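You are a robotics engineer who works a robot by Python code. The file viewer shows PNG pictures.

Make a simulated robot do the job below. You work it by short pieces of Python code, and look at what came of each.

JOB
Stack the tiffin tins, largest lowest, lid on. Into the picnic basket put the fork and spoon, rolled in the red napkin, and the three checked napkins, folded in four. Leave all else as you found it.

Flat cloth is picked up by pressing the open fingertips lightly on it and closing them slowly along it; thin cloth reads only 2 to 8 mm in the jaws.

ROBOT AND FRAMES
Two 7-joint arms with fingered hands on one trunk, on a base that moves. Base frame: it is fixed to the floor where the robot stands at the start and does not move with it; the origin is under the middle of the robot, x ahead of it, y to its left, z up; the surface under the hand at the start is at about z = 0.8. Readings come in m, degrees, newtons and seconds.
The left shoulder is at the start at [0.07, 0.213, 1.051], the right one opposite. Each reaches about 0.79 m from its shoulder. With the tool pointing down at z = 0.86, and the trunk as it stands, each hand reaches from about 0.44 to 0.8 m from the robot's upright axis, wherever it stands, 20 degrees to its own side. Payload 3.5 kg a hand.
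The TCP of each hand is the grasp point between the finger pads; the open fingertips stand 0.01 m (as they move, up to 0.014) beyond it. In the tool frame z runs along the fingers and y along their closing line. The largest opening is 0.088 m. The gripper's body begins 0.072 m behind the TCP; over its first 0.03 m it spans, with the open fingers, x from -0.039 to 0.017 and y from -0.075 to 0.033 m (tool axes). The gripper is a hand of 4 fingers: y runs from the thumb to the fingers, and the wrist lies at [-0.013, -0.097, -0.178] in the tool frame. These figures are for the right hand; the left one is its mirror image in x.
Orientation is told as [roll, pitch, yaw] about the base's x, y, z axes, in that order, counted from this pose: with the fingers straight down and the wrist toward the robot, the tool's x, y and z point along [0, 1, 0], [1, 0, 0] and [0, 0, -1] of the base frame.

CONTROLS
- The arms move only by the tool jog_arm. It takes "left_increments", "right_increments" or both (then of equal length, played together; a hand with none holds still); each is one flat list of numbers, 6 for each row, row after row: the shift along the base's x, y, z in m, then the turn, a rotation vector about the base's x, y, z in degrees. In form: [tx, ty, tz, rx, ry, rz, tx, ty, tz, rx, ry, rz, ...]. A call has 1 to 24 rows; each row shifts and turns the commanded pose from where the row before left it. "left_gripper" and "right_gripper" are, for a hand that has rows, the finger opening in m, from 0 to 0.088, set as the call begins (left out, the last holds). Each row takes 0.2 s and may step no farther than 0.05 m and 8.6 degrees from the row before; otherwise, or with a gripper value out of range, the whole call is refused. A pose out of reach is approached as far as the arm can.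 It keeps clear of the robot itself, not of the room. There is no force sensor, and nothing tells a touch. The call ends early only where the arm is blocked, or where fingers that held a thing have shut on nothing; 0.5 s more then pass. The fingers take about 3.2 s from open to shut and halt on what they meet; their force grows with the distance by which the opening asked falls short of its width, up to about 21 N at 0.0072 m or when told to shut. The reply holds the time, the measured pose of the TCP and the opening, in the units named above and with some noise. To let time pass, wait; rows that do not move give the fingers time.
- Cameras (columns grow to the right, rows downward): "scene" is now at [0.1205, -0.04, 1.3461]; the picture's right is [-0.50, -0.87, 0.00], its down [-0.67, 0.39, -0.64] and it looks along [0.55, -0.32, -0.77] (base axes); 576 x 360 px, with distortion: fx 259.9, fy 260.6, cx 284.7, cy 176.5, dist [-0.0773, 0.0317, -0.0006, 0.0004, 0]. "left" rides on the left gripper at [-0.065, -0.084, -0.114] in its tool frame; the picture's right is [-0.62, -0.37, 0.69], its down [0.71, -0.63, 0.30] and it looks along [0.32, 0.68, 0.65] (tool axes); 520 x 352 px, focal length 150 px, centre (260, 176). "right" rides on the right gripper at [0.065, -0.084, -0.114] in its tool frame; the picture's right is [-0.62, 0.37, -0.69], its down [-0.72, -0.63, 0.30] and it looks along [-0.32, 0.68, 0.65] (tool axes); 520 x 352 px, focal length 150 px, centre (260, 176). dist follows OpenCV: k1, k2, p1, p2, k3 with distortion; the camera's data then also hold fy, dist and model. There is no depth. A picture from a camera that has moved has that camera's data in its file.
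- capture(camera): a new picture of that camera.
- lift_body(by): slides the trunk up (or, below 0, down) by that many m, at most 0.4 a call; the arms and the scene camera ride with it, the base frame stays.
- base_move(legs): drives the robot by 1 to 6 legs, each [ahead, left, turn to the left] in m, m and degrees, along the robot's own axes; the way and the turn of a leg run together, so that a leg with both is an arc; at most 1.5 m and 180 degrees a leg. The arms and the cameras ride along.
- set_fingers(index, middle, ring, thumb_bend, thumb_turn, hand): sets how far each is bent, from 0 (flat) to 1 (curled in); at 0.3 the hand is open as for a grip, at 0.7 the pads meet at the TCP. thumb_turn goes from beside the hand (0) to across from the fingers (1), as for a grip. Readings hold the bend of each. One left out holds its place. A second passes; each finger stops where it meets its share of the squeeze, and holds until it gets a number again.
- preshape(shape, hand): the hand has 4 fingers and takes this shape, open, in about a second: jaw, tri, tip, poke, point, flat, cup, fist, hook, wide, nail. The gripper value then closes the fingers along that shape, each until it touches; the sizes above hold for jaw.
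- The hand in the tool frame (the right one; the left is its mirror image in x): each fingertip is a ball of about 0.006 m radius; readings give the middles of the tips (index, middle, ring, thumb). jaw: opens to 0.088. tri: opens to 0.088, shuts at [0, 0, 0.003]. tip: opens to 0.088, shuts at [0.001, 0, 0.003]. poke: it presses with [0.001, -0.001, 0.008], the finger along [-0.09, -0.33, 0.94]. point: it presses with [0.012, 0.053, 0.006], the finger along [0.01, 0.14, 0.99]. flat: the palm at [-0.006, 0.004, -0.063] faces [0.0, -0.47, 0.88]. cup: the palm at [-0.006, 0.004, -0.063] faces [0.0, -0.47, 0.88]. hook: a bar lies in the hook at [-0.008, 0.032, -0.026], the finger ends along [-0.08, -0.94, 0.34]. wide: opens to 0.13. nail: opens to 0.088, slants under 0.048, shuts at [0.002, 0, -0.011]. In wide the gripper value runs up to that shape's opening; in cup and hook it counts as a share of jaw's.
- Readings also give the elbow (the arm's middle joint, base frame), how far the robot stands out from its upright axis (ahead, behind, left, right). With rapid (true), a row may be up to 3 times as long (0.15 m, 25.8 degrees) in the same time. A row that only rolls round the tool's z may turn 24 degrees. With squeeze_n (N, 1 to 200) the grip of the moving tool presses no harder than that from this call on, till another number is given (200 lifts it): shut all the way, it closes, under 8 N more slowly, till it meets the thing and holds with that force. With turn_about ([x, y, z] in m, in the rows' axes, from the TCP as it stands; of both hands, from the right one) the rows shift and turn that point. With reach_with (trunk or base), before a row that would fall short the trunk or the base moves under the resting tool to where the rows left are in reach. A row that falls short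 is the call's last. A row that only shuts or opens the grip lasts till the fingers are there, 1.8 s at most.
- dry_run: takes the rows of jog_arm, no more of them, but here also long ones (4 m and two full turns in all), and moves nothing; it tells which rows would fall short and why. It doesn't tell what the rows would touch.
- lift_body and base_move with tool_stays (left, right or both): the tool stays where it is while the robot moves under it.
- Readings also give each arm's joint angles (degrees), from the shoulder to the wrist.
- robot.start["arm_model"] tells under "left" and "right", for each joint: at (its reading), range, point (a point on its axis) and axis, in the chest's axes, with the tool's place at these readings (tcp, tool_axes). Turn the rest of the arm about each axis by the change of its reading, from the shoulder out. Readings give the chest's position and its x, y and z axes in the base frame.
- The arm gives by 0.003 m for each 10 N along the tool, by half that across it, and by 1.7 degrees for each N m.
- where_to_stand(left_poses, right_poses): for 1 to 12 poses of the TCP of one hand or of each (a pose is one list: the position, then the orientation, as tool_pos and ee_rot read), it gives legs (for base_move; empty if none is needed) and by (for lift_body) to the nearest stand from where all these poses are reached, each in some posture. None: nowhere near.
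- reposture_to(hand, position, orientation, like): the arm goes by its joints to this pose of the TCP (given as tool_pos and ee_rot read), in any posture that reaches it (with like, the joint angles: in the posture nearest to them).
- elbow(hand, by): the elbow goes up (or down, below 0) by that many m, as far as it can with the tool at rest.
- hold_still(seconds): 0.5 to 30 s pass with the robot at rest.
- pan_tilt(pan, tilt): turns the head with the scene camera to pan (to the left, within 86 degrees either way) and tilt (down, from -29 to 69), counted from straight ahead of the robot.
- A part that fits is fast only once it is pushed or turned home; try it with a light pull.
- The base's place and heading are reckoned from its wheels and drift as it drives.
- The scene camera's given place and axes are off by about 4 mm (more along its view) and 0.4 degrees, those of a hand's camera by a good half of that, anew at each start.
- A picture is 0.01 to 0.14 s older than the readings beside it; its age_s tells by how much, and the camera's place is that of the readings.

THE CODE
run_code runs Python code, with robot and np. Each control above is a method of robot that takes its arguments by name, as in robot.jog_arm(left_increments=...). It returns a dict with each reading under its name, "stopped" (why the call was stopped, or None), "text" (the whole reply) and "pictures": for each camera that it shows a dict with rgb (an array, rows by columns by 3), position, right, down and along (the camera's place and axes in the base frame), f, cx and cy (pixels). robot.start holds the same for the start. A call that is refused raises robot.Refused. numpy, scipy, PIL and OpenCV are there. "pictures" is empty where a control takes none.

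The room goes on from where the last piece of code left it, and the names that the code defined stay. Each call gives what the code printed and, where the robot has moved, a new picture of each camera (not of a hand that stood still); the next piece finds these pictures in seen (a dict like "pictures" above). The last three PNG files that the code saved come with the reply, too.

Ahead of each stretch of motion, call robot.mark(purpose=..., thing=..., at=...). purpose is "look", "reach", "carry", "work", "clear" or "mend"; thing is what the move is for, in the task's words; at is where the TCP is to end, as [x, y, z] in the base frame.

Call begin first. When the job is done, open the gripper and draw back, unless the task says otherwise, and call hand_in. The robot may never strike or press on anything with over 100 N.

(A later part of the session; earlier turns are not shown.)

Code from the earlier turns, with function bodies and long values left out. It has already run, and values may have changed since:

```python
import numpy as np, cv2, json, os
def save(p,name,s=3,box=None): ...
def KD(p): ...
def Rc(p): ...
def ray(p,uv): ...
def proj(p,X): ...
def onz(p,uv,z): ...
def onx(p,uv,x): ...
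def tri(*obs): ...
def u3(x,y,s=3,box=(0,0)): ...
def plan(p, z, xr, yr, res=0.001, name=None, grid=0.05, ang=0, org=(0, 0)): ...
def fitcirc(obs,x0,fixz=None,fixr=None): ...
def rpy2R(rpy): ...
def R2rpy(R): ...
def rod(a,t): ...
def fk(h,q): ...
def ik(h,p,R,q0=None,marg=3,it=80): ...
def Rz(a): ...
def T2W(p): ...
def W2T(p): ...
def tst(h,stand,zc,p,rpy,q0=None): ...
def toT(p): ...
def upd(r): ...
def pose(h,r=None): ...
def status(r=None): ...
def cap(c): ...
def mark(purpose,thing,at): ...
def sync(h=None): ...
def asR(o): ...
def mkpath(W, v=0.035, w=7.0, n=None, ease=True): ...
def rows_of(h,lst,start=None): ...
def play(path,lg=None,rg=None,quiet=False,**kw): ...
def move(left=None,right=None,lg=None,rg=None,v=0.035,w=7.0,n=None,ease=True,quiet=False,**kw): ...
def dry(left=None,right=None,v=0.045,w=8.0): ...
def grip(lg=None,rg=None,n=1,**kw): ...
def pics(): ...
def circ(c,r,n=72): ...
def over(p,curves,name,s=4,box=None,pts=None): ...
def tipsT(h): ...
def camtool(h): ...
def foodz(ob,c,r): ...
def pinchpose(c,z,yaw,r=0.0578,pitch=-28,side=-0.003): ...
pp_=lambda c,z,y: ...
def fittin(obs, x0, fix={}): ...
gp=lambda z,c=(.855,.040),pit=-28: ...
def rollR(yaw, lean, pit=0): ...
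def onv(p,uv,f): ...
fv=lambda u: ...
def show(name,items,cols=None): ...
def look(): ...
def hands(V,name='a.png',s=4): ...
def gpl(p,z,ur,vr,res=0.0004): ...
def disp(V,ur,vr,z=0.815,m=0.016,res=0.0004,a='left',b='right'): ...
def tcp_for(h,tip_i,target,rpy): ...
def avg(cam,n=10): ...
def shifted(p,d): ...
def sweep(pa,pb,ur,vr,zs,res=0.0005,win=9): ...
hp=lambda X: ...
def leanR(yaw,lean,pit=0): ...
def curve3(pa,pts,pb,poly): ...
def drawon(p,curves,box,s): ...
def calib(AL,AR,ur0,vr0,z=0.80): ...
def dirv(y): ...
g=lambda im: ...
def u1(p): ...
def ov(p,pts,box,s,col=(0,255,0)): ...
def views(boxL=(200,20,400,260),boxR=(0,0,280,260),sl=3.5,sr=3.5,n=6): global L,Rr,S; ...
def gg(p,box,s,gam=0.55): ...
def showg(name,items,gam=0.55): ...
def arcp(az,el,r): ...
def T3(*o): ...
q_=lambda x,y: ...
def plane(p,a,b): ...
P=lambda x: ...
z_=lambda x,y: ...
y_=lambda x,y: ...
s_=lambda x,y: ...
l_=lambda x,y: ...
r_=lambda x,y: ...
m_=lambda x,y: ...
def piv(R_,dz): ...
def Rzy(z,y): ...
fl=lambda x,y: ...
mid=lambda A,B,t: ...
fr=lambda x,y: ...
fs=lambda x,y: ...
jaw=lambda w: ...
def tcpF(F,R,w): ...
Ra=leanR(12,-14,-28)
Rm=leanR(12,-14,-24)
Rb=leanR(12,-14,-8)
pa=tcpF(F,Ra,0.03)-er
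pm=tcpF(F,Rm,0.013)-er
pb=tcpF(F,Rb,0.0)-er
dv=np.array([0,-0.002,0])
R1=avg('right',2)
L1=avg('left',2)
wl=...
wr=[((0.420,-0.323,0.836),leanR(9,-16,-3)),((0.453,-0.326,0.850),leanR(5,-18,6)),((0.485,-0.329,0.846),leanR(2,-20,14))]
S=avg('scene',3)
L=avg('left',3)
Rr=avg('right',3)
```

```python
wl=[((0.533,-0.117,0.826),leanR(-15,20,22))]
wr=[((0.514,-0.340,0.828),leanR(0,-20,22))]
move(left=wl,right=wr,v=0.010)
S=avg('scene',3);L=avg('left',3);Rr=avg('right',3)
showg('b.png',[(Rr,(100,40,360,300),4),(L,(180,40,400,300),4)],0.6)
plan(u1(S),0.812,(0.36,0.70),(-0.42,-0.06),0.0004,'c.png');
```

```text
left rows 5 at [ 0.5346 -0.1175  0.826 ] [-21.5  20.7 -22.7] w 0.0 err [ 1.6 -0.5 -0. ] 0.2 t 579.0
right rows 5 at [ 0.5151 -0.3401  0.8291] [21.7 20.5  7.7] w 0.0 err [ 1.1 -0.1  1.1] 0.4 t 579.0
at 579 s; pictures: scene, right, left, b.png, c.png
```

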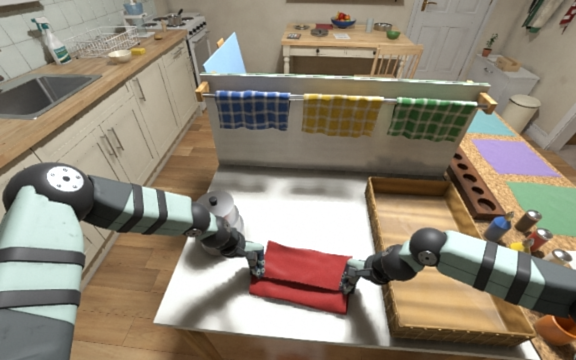

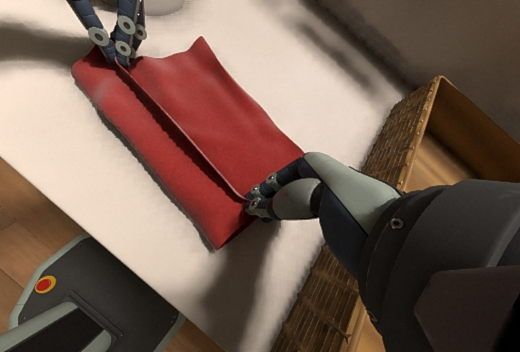

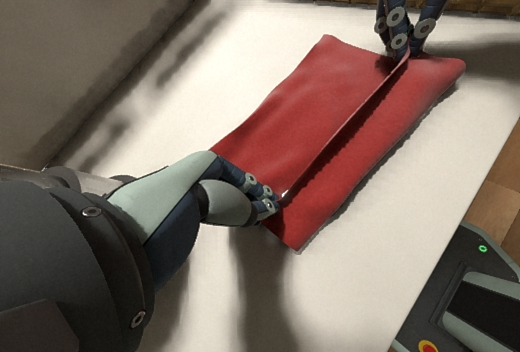

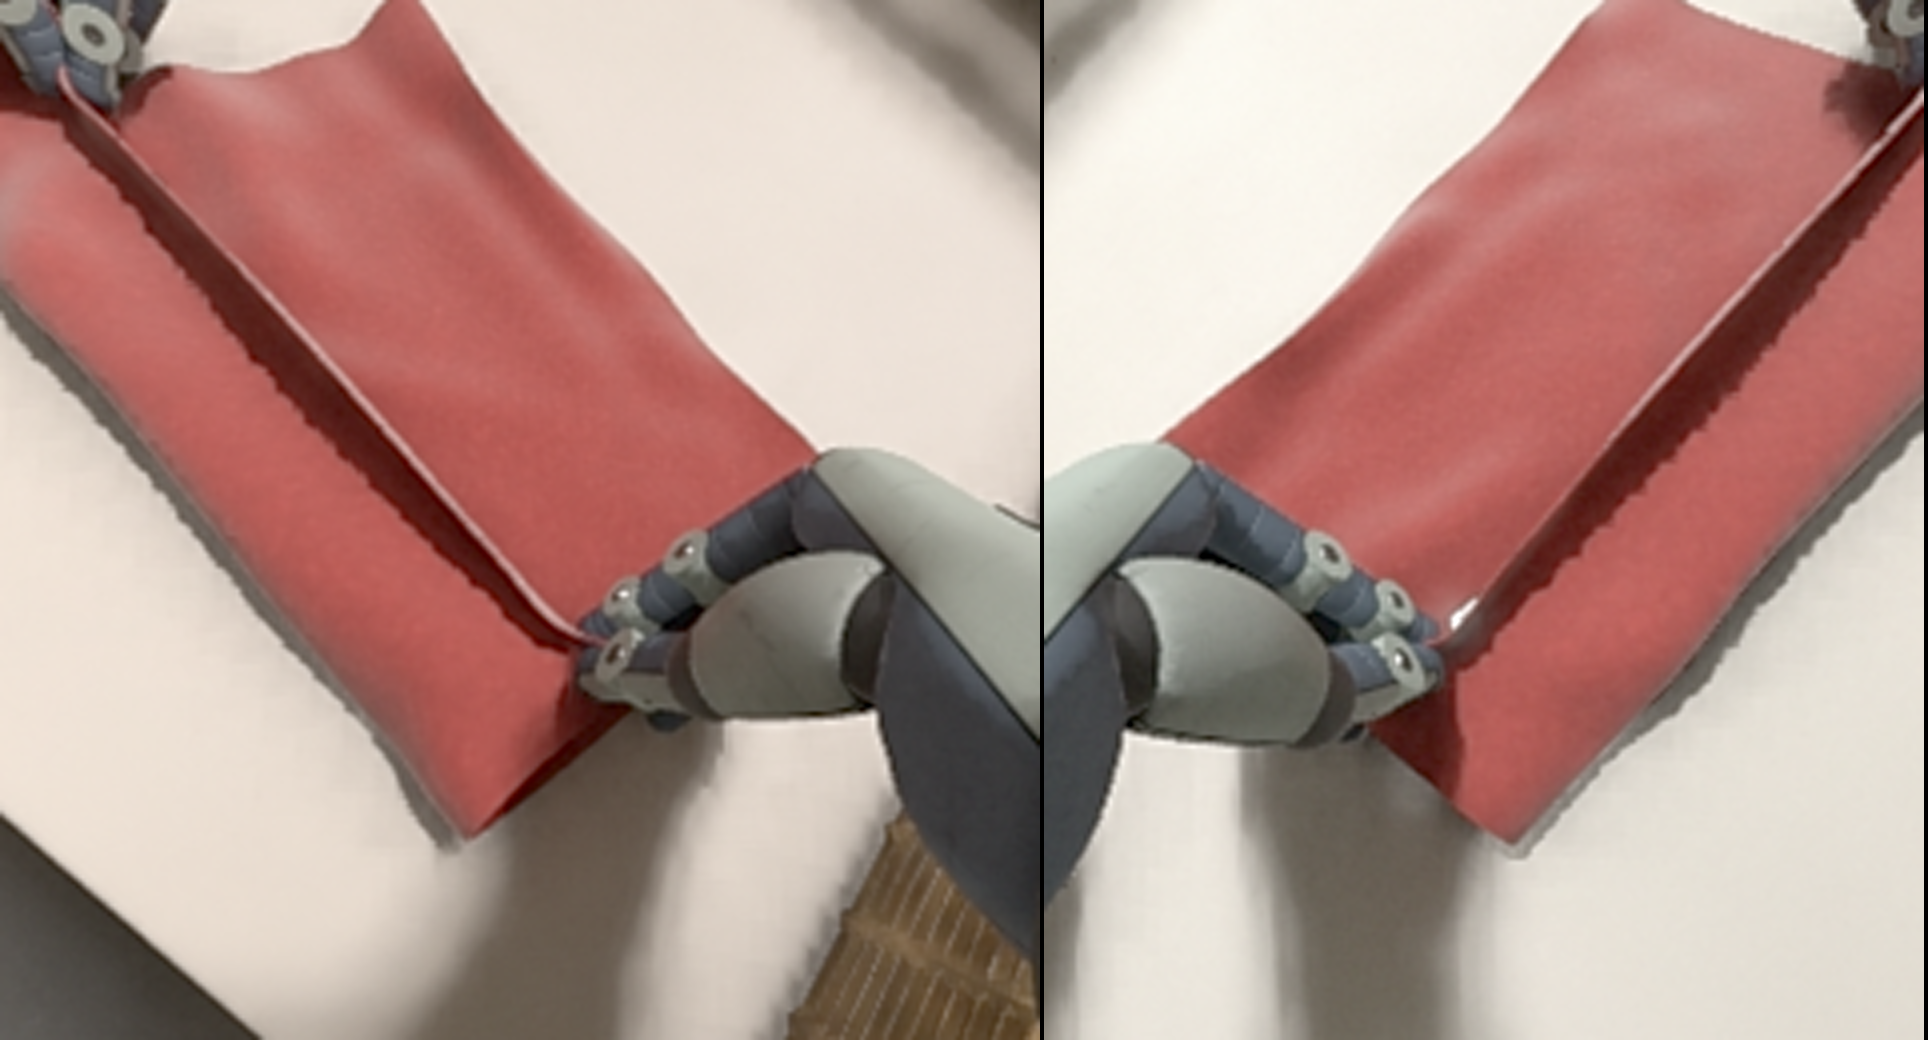

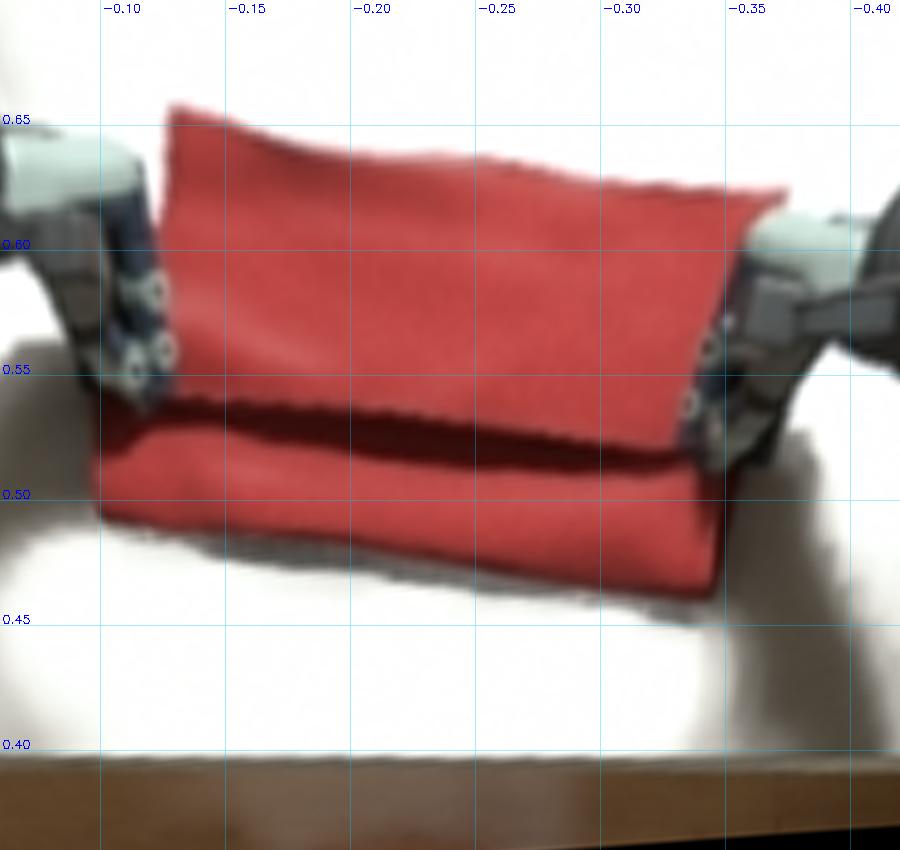

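```python
mark('clear','red napkin',(0.53,-0.345,0.85))
move(left=[((0.545,-0.116,0.824),None)],right=[((0.526,-0.343,0.826),None)],lg=0.018,rg=0.018,n=4,ease=False)
RLf=leanR(-7,3,0);RRf=leanR(-7,-3,0)
mark('reach','red napkin far hem',(0.61,-0.357,0.812))
move(left=[((0.556,-0.108,0.846),leanR(-13,16,16)),((0.63,-0.135,0.85),RLf)],right=[((0.537,-0.353,0.848),leanR(-2,-16,16)),((0.608,-0.357,0.85),RRf)],lg=0.028,rg=0.028,v=0.02)
S=avg('scene',3);L=avg('left',3);Rr=avg('right',3)
showg('b.png',[(Rr,(0,60,330,352),3),(L,(190,60,520,352),3)],0.6)
plan(u1(S),0.808,(0.40,0.72),(-0.42,-0.06),0.0004,'c.png');
```

```text
left rows 4 at [ 0.5466 -0.1163  0.8241] [-21.4  20.7 -22.6] w 0.0189 err [ 1.6 -0.3  0.1] 0.3 t 580.7
right rows 4 at [ 0.5265 -0.3436  0.8273] [21.6 20.5  7.7] w 0.0178 err [ 0.5 -0.6  1.3] 0.3 t 580.7
left rows 7 at [ 0.6313 -0.1358  0.8509] [-3.2  0.2 -7.1] w 0.0276 err [ 1.3 -0.8  0.9] 0.3 t 582.6
right rows 7 at [ 0.6088 -0.3572  0.8515] [ 3.1  0.  -6.7] w 0.0273 err [ 0.8 -0.2  1.5] 0.3 t 582.6
at 583 s; pictures: scene, right, left, b.png, c.png
```

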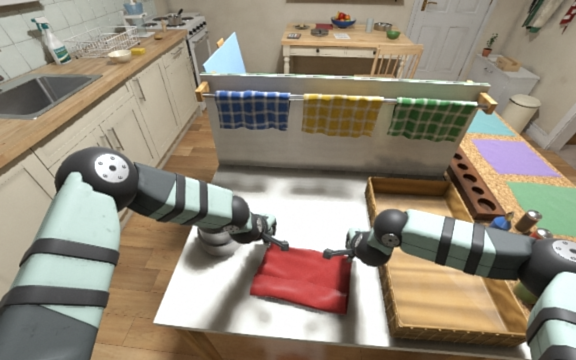

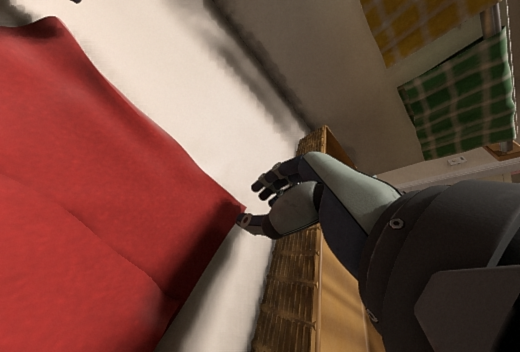

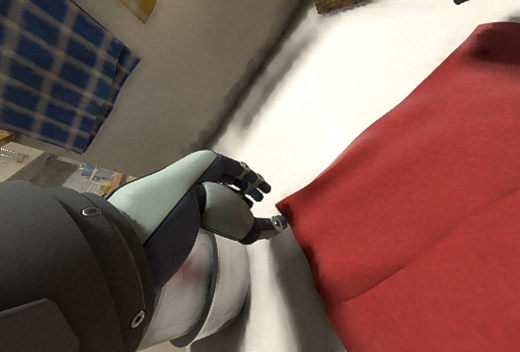

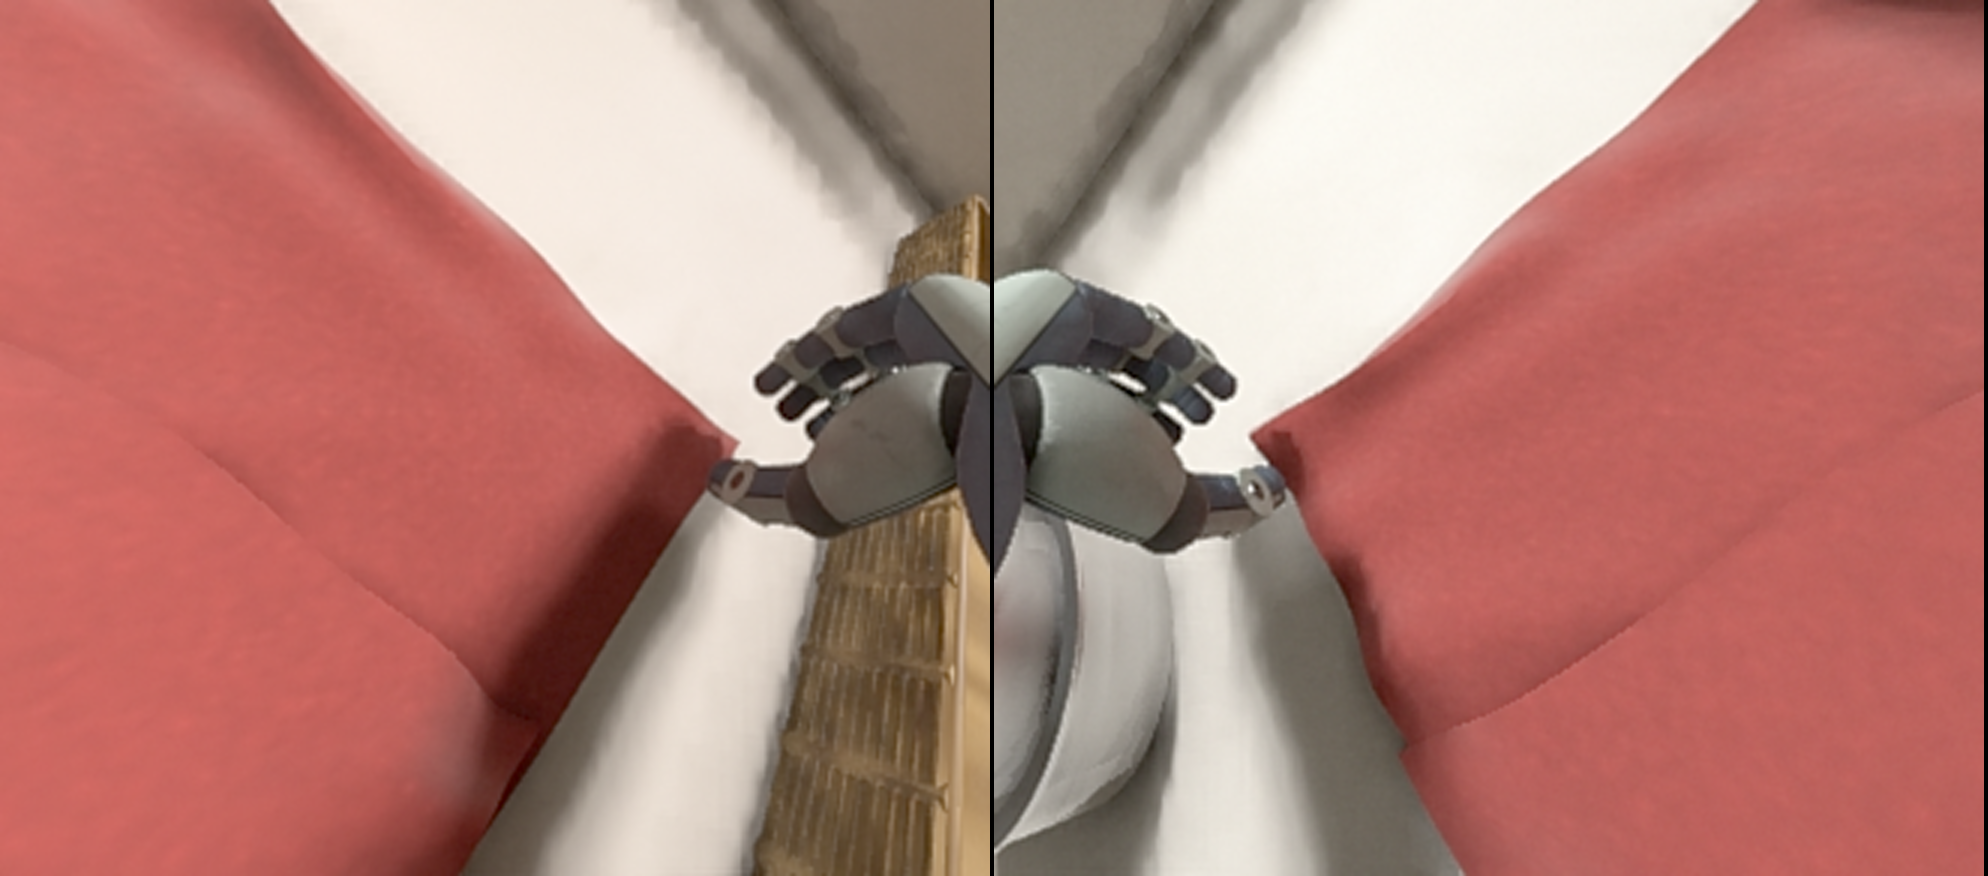

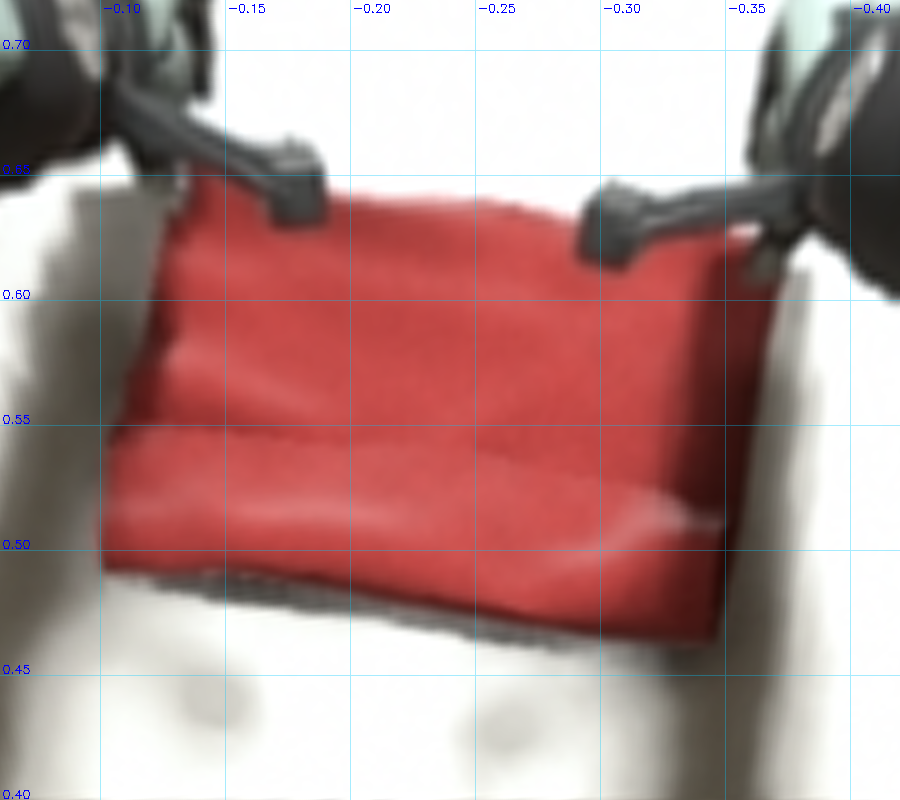

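```python
showg('a.png',[(Rr,(0,0,150,120),6),(L,(400,0,520,120),6)],0.6)
Ls=shifted(L,np.array([0.006,-0.002,0]))
print(T3((Ls,(275.3,205.3)),(Rr,(57,16))),T3((Rr,(246.3,207.3)),(Ls,(481,24))))
for z in (0.803,0.808,0.813): print(z,onz(L,(274.8,204.8),z),onz(Rr,(245.8,206.8),z))
print(tipsT('left'));print(tipsT('right'))
```

```text
(array([ 0.6579, -0.1314,  0.8152]), [0.0029, 0.0029]) (array([ 0.6276, -0.3778,  0.8019]), [0.0027, 0.0027])
0.803 [ 0.657  -0.1251  0.803 ] [ 0.63   -0.3784  0.803 ]
0.808 [ 0.6535 -0.1269  0.808 ] [ 0.6271 -0.3758  0.808 ]
0.813 [ 0.65   -0.1287  0.813 ] [ 0.6241 -0.3731  0.813 ]
[[ 0.6506 -0.1439  0.8478]
 [ 0.6519 -0.1292  0.8473]
 [ 0.6544 -0.115   0.8498]
 [ 0.6103 -0.1333  0.8484]]
[[ 0.6298 -0.3545  0.8473]
 [ 0.6276 -0.3682  0.8475]
 [ 0.6262 -0.3833  0.8508]
 [ 0.588  -0.354   0.8492]]
at 583 s; pictures: a.png
```

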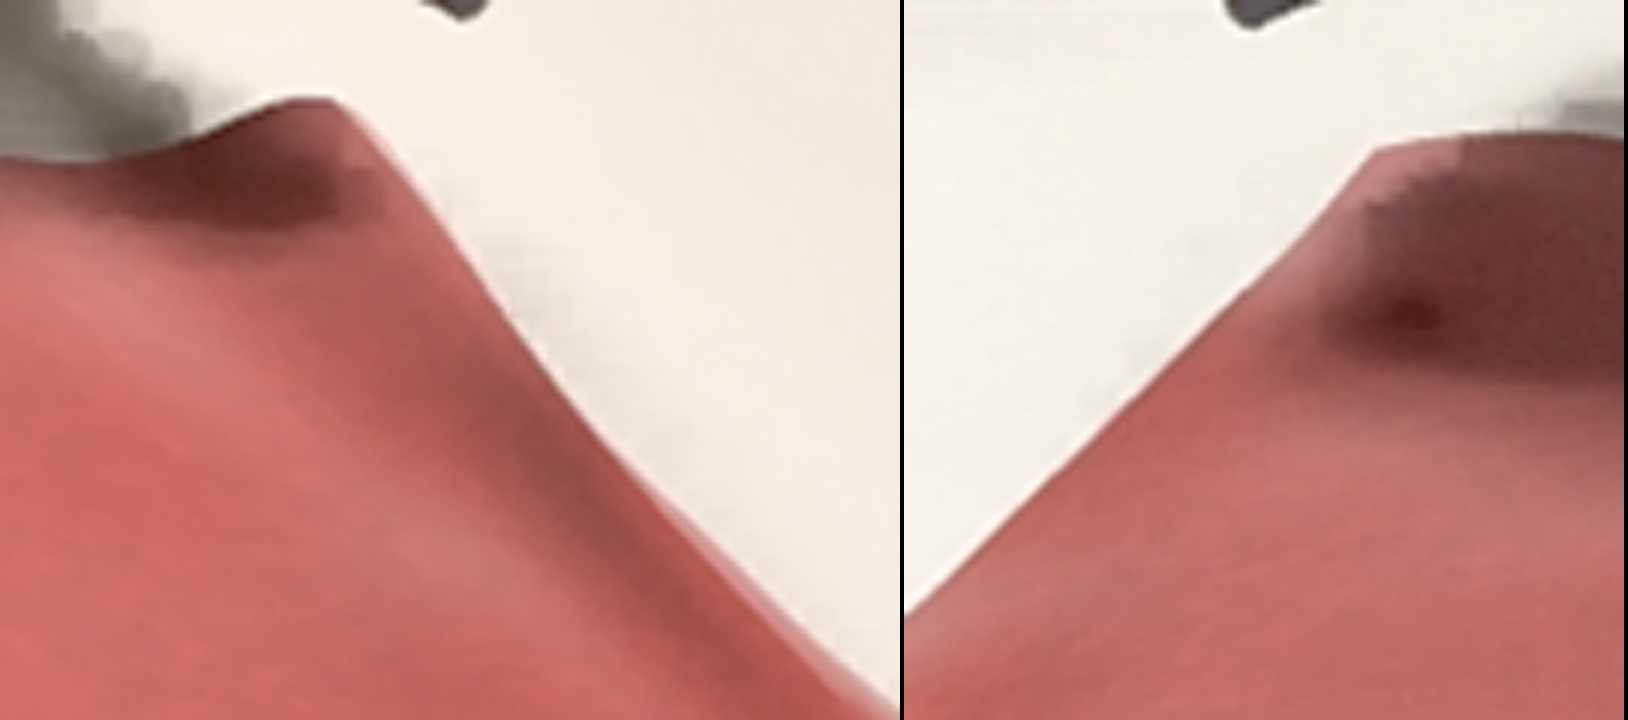

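```python
RLf=leanR(-9,2,-2);RRf=leanR(-4,-2,-3)
pl0=np.array([0.6255,-0.1405,0.8090]);pr0=np.array([0.6055,-0.357,0.8095])
move(left=[(pl0+[0,0,0.012],RLf),(pl0,RLf)],right=[(pr0+[0,0,0.012],RRf),(pr0,RRf)],v=0.010)
print(tipsT('left'));print(tipsT('right'))
L=avg('left',2);Rr=avg('right',2)
showg('b.png',[(Rr,(190,140,310,260),7),(L,(210,140,330,260),7)],0.6)
```

```text
left rows 6 at [ 0.6264 -0.142   0.8103] [-2.1 -2.1 -8.9] w 0.0276 err [ 0.9 -1.5  1.3] 0.1 t 584.2
right rows 6 at [ 0.6066 -0.3579  0.812 ] [ 2.1 -3.1 -4. ] w 0.0276 err [ 1.1 -0.9  2.5] 0.2 t 584.2
[[ 0.6456 -0.1506  0.8079]
 [ 0.6473 -0.136   0.8077]
 [ 0.6502 -0.1218  0.8105]
 [ 0.6056 -0.1387  0.8069]]
[[ 0.6277 -0.3543  0.8088]
 [ 0.6261 -0.3681  0.8093]
 [ 0.6251 -0.3832  0.8128]
 [ 0.5858 -0.3557  0.8086]]
at 584 s; pictures: scene, right, left, b.png
```

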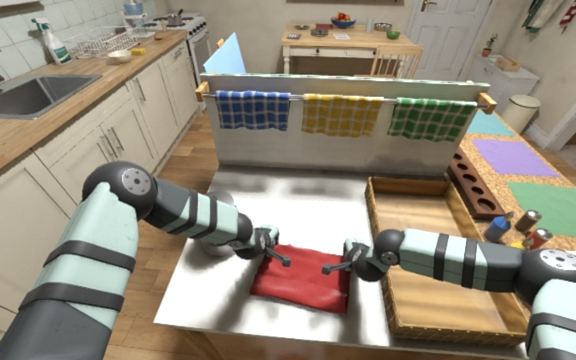

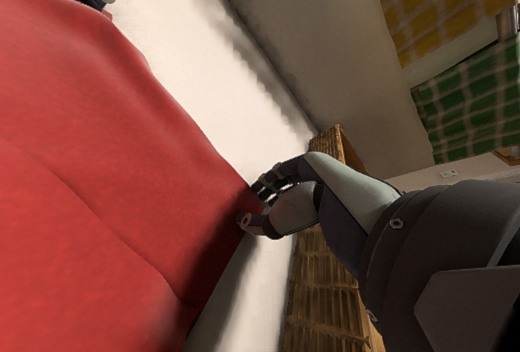

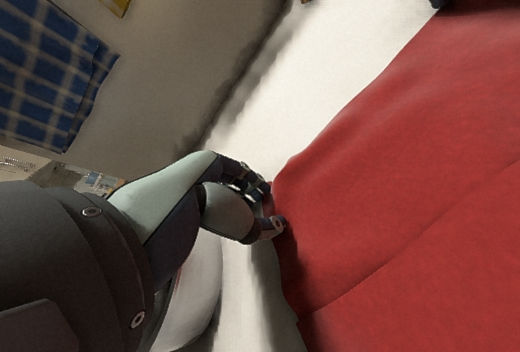

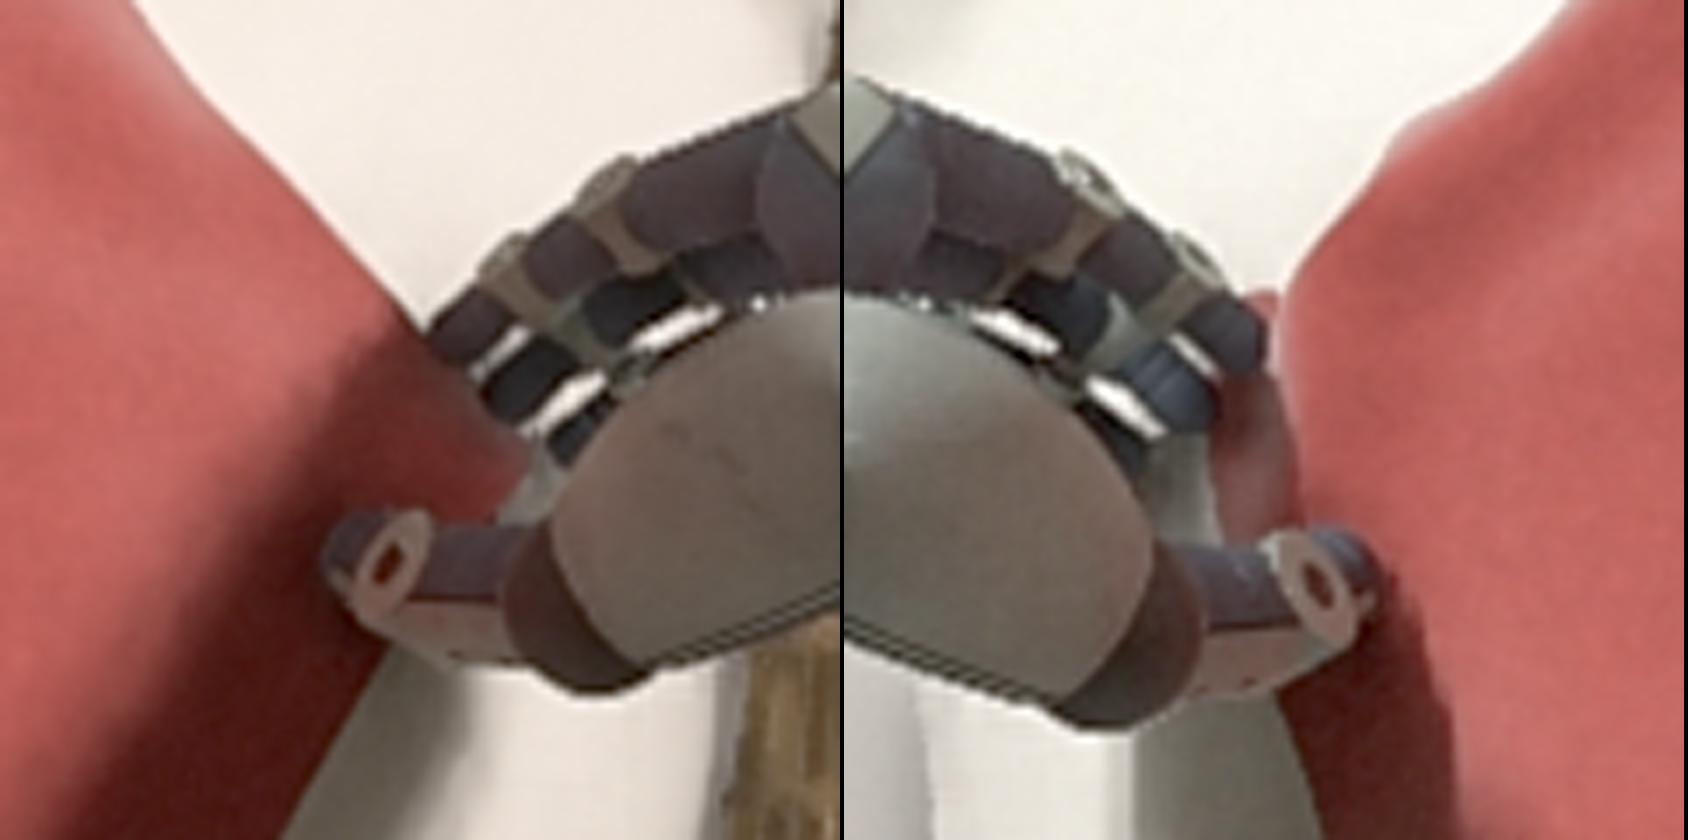

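```python
f1=lambda x,y:(190+x/7-.5,140+y/7-.5);f2=lambda x,y:(210+(x-844)/7-.5,140+y/7-.5)
for q in [(300,195),(420,330),(480,402),(533,447),(500,515),(385,650)]: print('R',q,onz(Rr,f1(*q),0.8025))
for q in [(1275,288),(1215,375),(1210,480),(1225,545),(1280,685)]: print('L',q,onz(L,f2(*q),0.8025))
print(proj(Rr,tipsT('right')[0]),(np.array(proj(Rr,tipsT('right')[0]))-[190,140]+.5)*7)
print((np.array(proj(L,tipsT('left')[0]))-[210,140]+.5)*7+[844,0])
```

```text
R (300, 195) [ 0.6345 -0.3227  0.8025]
R (420, 330) [ 0.6306 -0.3522  0.8025]
R (480, 402) [ 0.6278 -0.3684  0.8025]
R (533, 447) [ 0.6284 -0.382   0.8025]
R (500, 515) [ 0.6127 -0.38    0.8025]
R (385, 650) [ 0.5822 -0.3687  0.8025]
L (1275, 288) [ 0.6492 -0.1599  0.8025]
L (1215, 375) [ 0.648  -0.1424  0.8025]
L (1210, 480) [ 0.6348 -0.1309  0.8025]
L (1225, 545) [ 0.6245 -0.1269  0.8025]
L (1280, 685) [ 0.6023 -0.1223  0.8025]
[[253.5086 187.9032]] [[448.0601 338.8227]]
[[1229.4121  334.8313]]
at 584 s; pictures: none, as the robot has not moved
```

```python
yl=RLf[:,1]*[1,1,0];yr=RRf[:,1]*[1,1,0]
pl1=pl0-yl*0.015+[0,0,0.0003];pr1=pr0-yr*0.015+[0,0,0.0002]
mark('work','red napkin',pr1)
move(left=[(pl1,RLf)],right=[(pr1,RRf)],lg=0.0,rg=0.0,n=6,ease=False,squeeze_n=10)
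grip(lg=0.0,rg=0.0)
print(tipsT('left'));print(tipsT('right'))
move(left=[(pl1+[-0.008,0.002,0.028],leanR(-9,4,-8))],right=[(pr1+[-0.008,0.001,0.028],leanR(-4,-4,-8))],v=0.010)
S=avg('scene',3);L=avg('left',2);Rr=avg('right',2)
showg('b.png',[(Rr,(0,0,330,352),3),(L,(190,0,520,352),3)],0.6)
```

```text
left rows 6 at [ 0.6118 -0.1396  0.8109] [-2.1 -2.  -8.9] w 0.0 err [ 1.1 -1.4  1.6] 0.1 t 585.8
right rows 6 at [ 0.5934 -0.3565  0.8134] [ 2.1 -3.3 -4.1] w 0.0 err [ 2.9 -0.6  3.7] 0.3 t 585.8
left rows 1 at [ 0.6119 -0.1392  0.8105] [-2.1 -2.  -8.9] w 0.0 err [ 1.2 -1.1  1.2] 0.1 t 586.4
right rows 1 at [ 0.5932 -0.3564  0.8136] [ 2.1 -3.3 -4.1] w 0.0 err [ 2.6 -0.5  3.9] 0.3 t 586.4
[[ 0.6115 -0.1471  0.8074]
 [ 0.6113 -0.1314  0.8076]
 [ 0.615  -0.1157  0.8085]
 [ 0.6089 -0.1385  0.8088]]
[[ 0.5957 -0.3492  0.8109]
 [ 0.5962 -0.3657  0.8095]
 [ 0.5898 -0.3791  0.8116]
 [ 0.5854 -0.356   0.8092]]
left rows 4 at [ 0.6039 -0.1375  0.8382] [-4.3 -7.8 -8.6] w 0.0 err [ 1.2 -1.4  0.9] 0.4 t 587.7
right rows 4 at [ 0.5837 -0.3558  0.838 ] [ 4.1 -8.1 -4.4] w 0.0 err [ 1.2 -0.8  0.3] 0.2 t 587.7
at 588 s; pictures: scene, right, left, b.png
```

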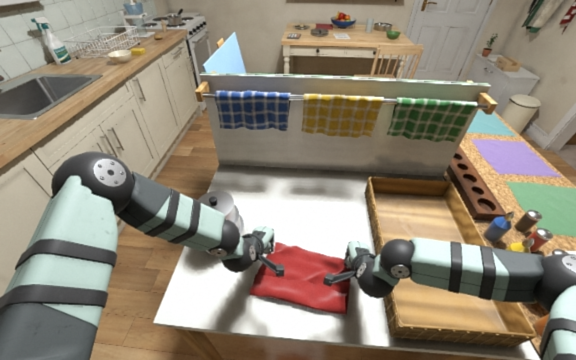

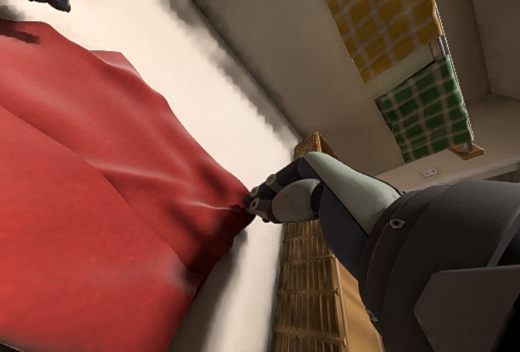

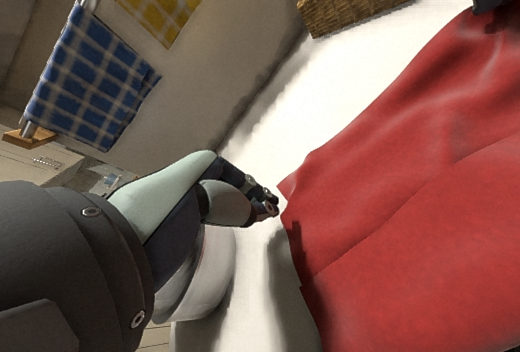

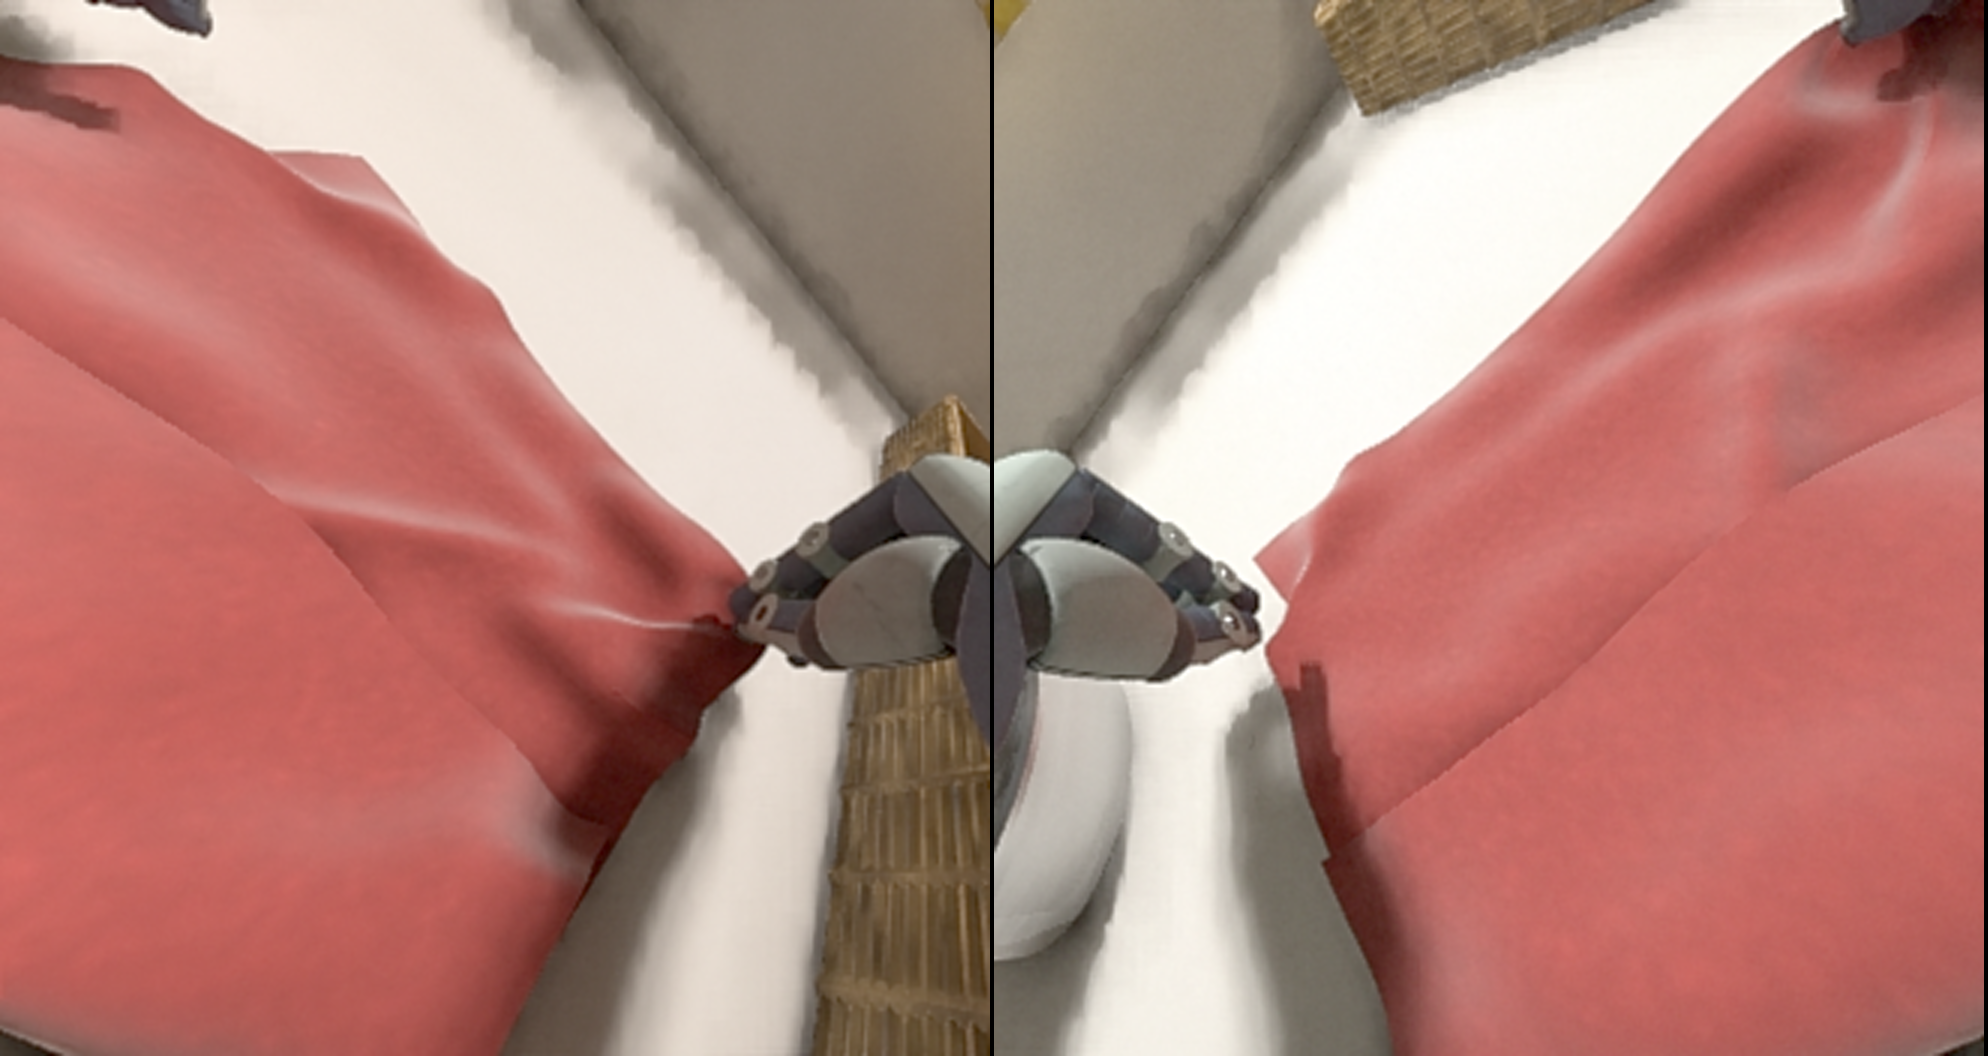

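```python
Ls=shifted(L,np.array([0.006,-0.002,0]));d0=np.array([0.006,-0.002,0])
print(T3((Ls,(276.3,185.7)),(Rr,(120.7,52.3))))
showg('a.png',[(Rr,(0,0,200,130),5),(L,(255,135,345,265),6)],0.8)
fr=lambda x,y:(x/3-.5,y/3-.5);fl=lambda x,y:(190+(x-994)/3-.5,y/3-.5)
curve3(Ls,[fl(*q) for q in [(1290,602),(1278,628),(1266,650),(1280,690),(1295,750)]],Rr,[fr(*q) for q in [(362,157),(270,152),(200,120),(140,70),(100,65),(0,58)]])
plan(u1(S),0.808,(0.44,0.70),(-0.40,-0.08),0.0004,'c.png');
```

```text
(array([ 0.6631, -0.1515,  0.8001]), [0.0027, 0.0027])
(288.1666666666667, 200.16666666666666) (array([ 0.6061, -0.1552,  0.8223]), [0.0, 0.0])
(284.1666666666667, 208.83333333333334) (array([ 0.6046, -0.1453,  0.8197]), [0.0, 0.0])
(280.1666666666667, 216.16666666666666) (array([ 0.6105, -0.1333,  0.8094]), [0.0001, 0.0001])
(284.8333333333333, 229.5) (array([ 0.599 , -0.1263,  0.8027]), [0.0001, 0.0001])
(289.8333333333333, 249.5) (array([ 0.5949, -0.1155,  0.7924]), [0.0095, 0.0095])
at 588 s; pictures: a.png, c.png
```

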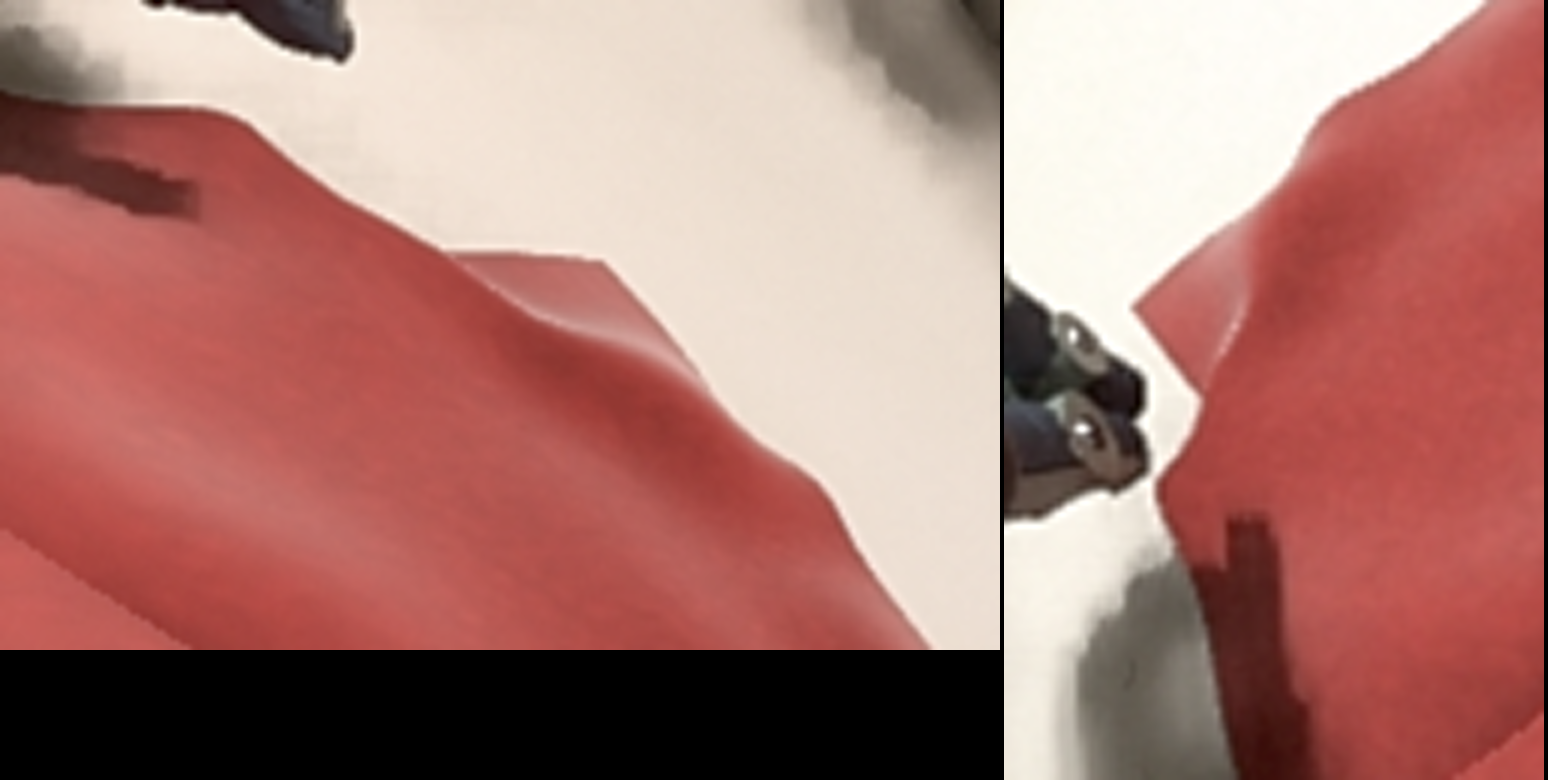

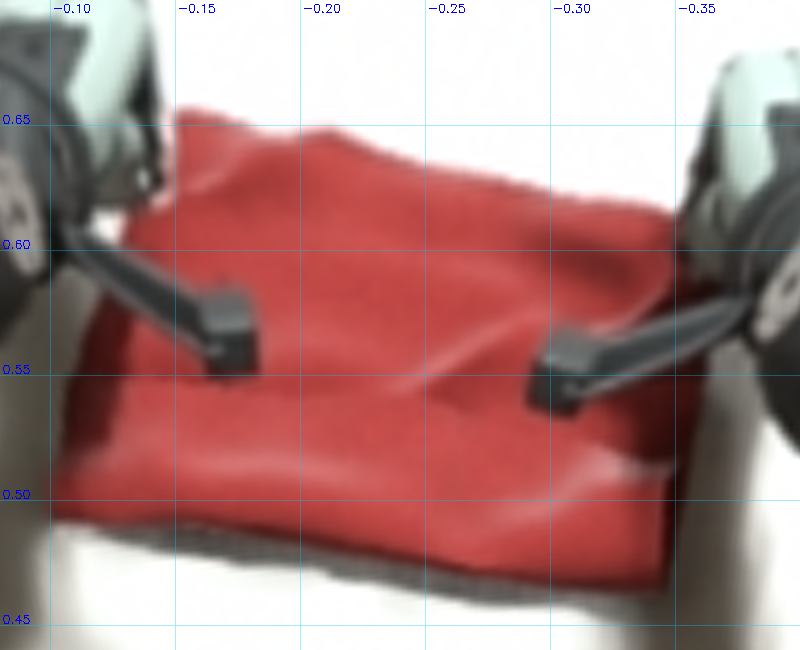

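```python
f3=lambda x,y:(255+(x-1004)/6-.5,135+y/6-.5)
for q,z in [((1132,305),0.803),((1210,238),0.804),((1262,205),0.806),((1198,398),0.803),((1157,485),0.806),((1190,560),0.803)]: print(q,onz(L,f3(*q),z))
RLg=leanR(-10,2,-2)
pl0=np.array([0.6175,-0.160,0.8090])
print((jaw(0.034)*[-1,1,1]@RLg.T+pl0+[0.001,-0.0013,0.001]).round(4))
```

```text
(1132, 305) [ 0.6499 -0.15    0.803 ]
(1210, 238) [ 0.6435 -0.1733  0.804 ]
(1262, 205) [ 0.6359 -0.1857  0.806 ]
(1198, 398) [ 0.6172 -0.1474  0.803 ]
(1157, 485) [ 0.6081 -0.1305  0.806 ]
(1190, 560) [ 0.5935 -0.1262  0.803 ]
[[ 0.6404 -0.1703  0.808 ]
 [ 0.6428 -0.1565  0.8075]
 [ 0.6451 -0.1426  0.81  ]
 [ 0.595  -0.1573  0.8062]]
at 588 s; pictures: none, as the robot has not moved
```

```python
mark('mend','red napkin far hem',pl0)
move(left=[(pl0+[-0.004,0.004,0.026],RLg),(pl0+[0,0,0.010],RLg),(pl0,RLg)],lg=0.034,n=9)
print(tipsT('left'))
L=avg('left',2);Rr=avg('right',2)
showg('b.png',[(Rr,(0,0,200,130),5),(L,(210,140,330,260),7)],0.6)
```

```text
left rows 9 at [ 0.6189 -0.1612  0.81  ] [-2.2 -2.1 -9.9] w 0.0322 err [ 1.4 -1.2  1. ] 0.2 t 589.9
[[ 0.64   -0.1703  0.8075]
 [ 0.6434 -0.1559  0.8074]
 [ 0.6447 -0.143   0.8088]
 [ 0.5958 -0.1572  0.807 ]]
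at 590 s; pictures: scene, left, b.png
```

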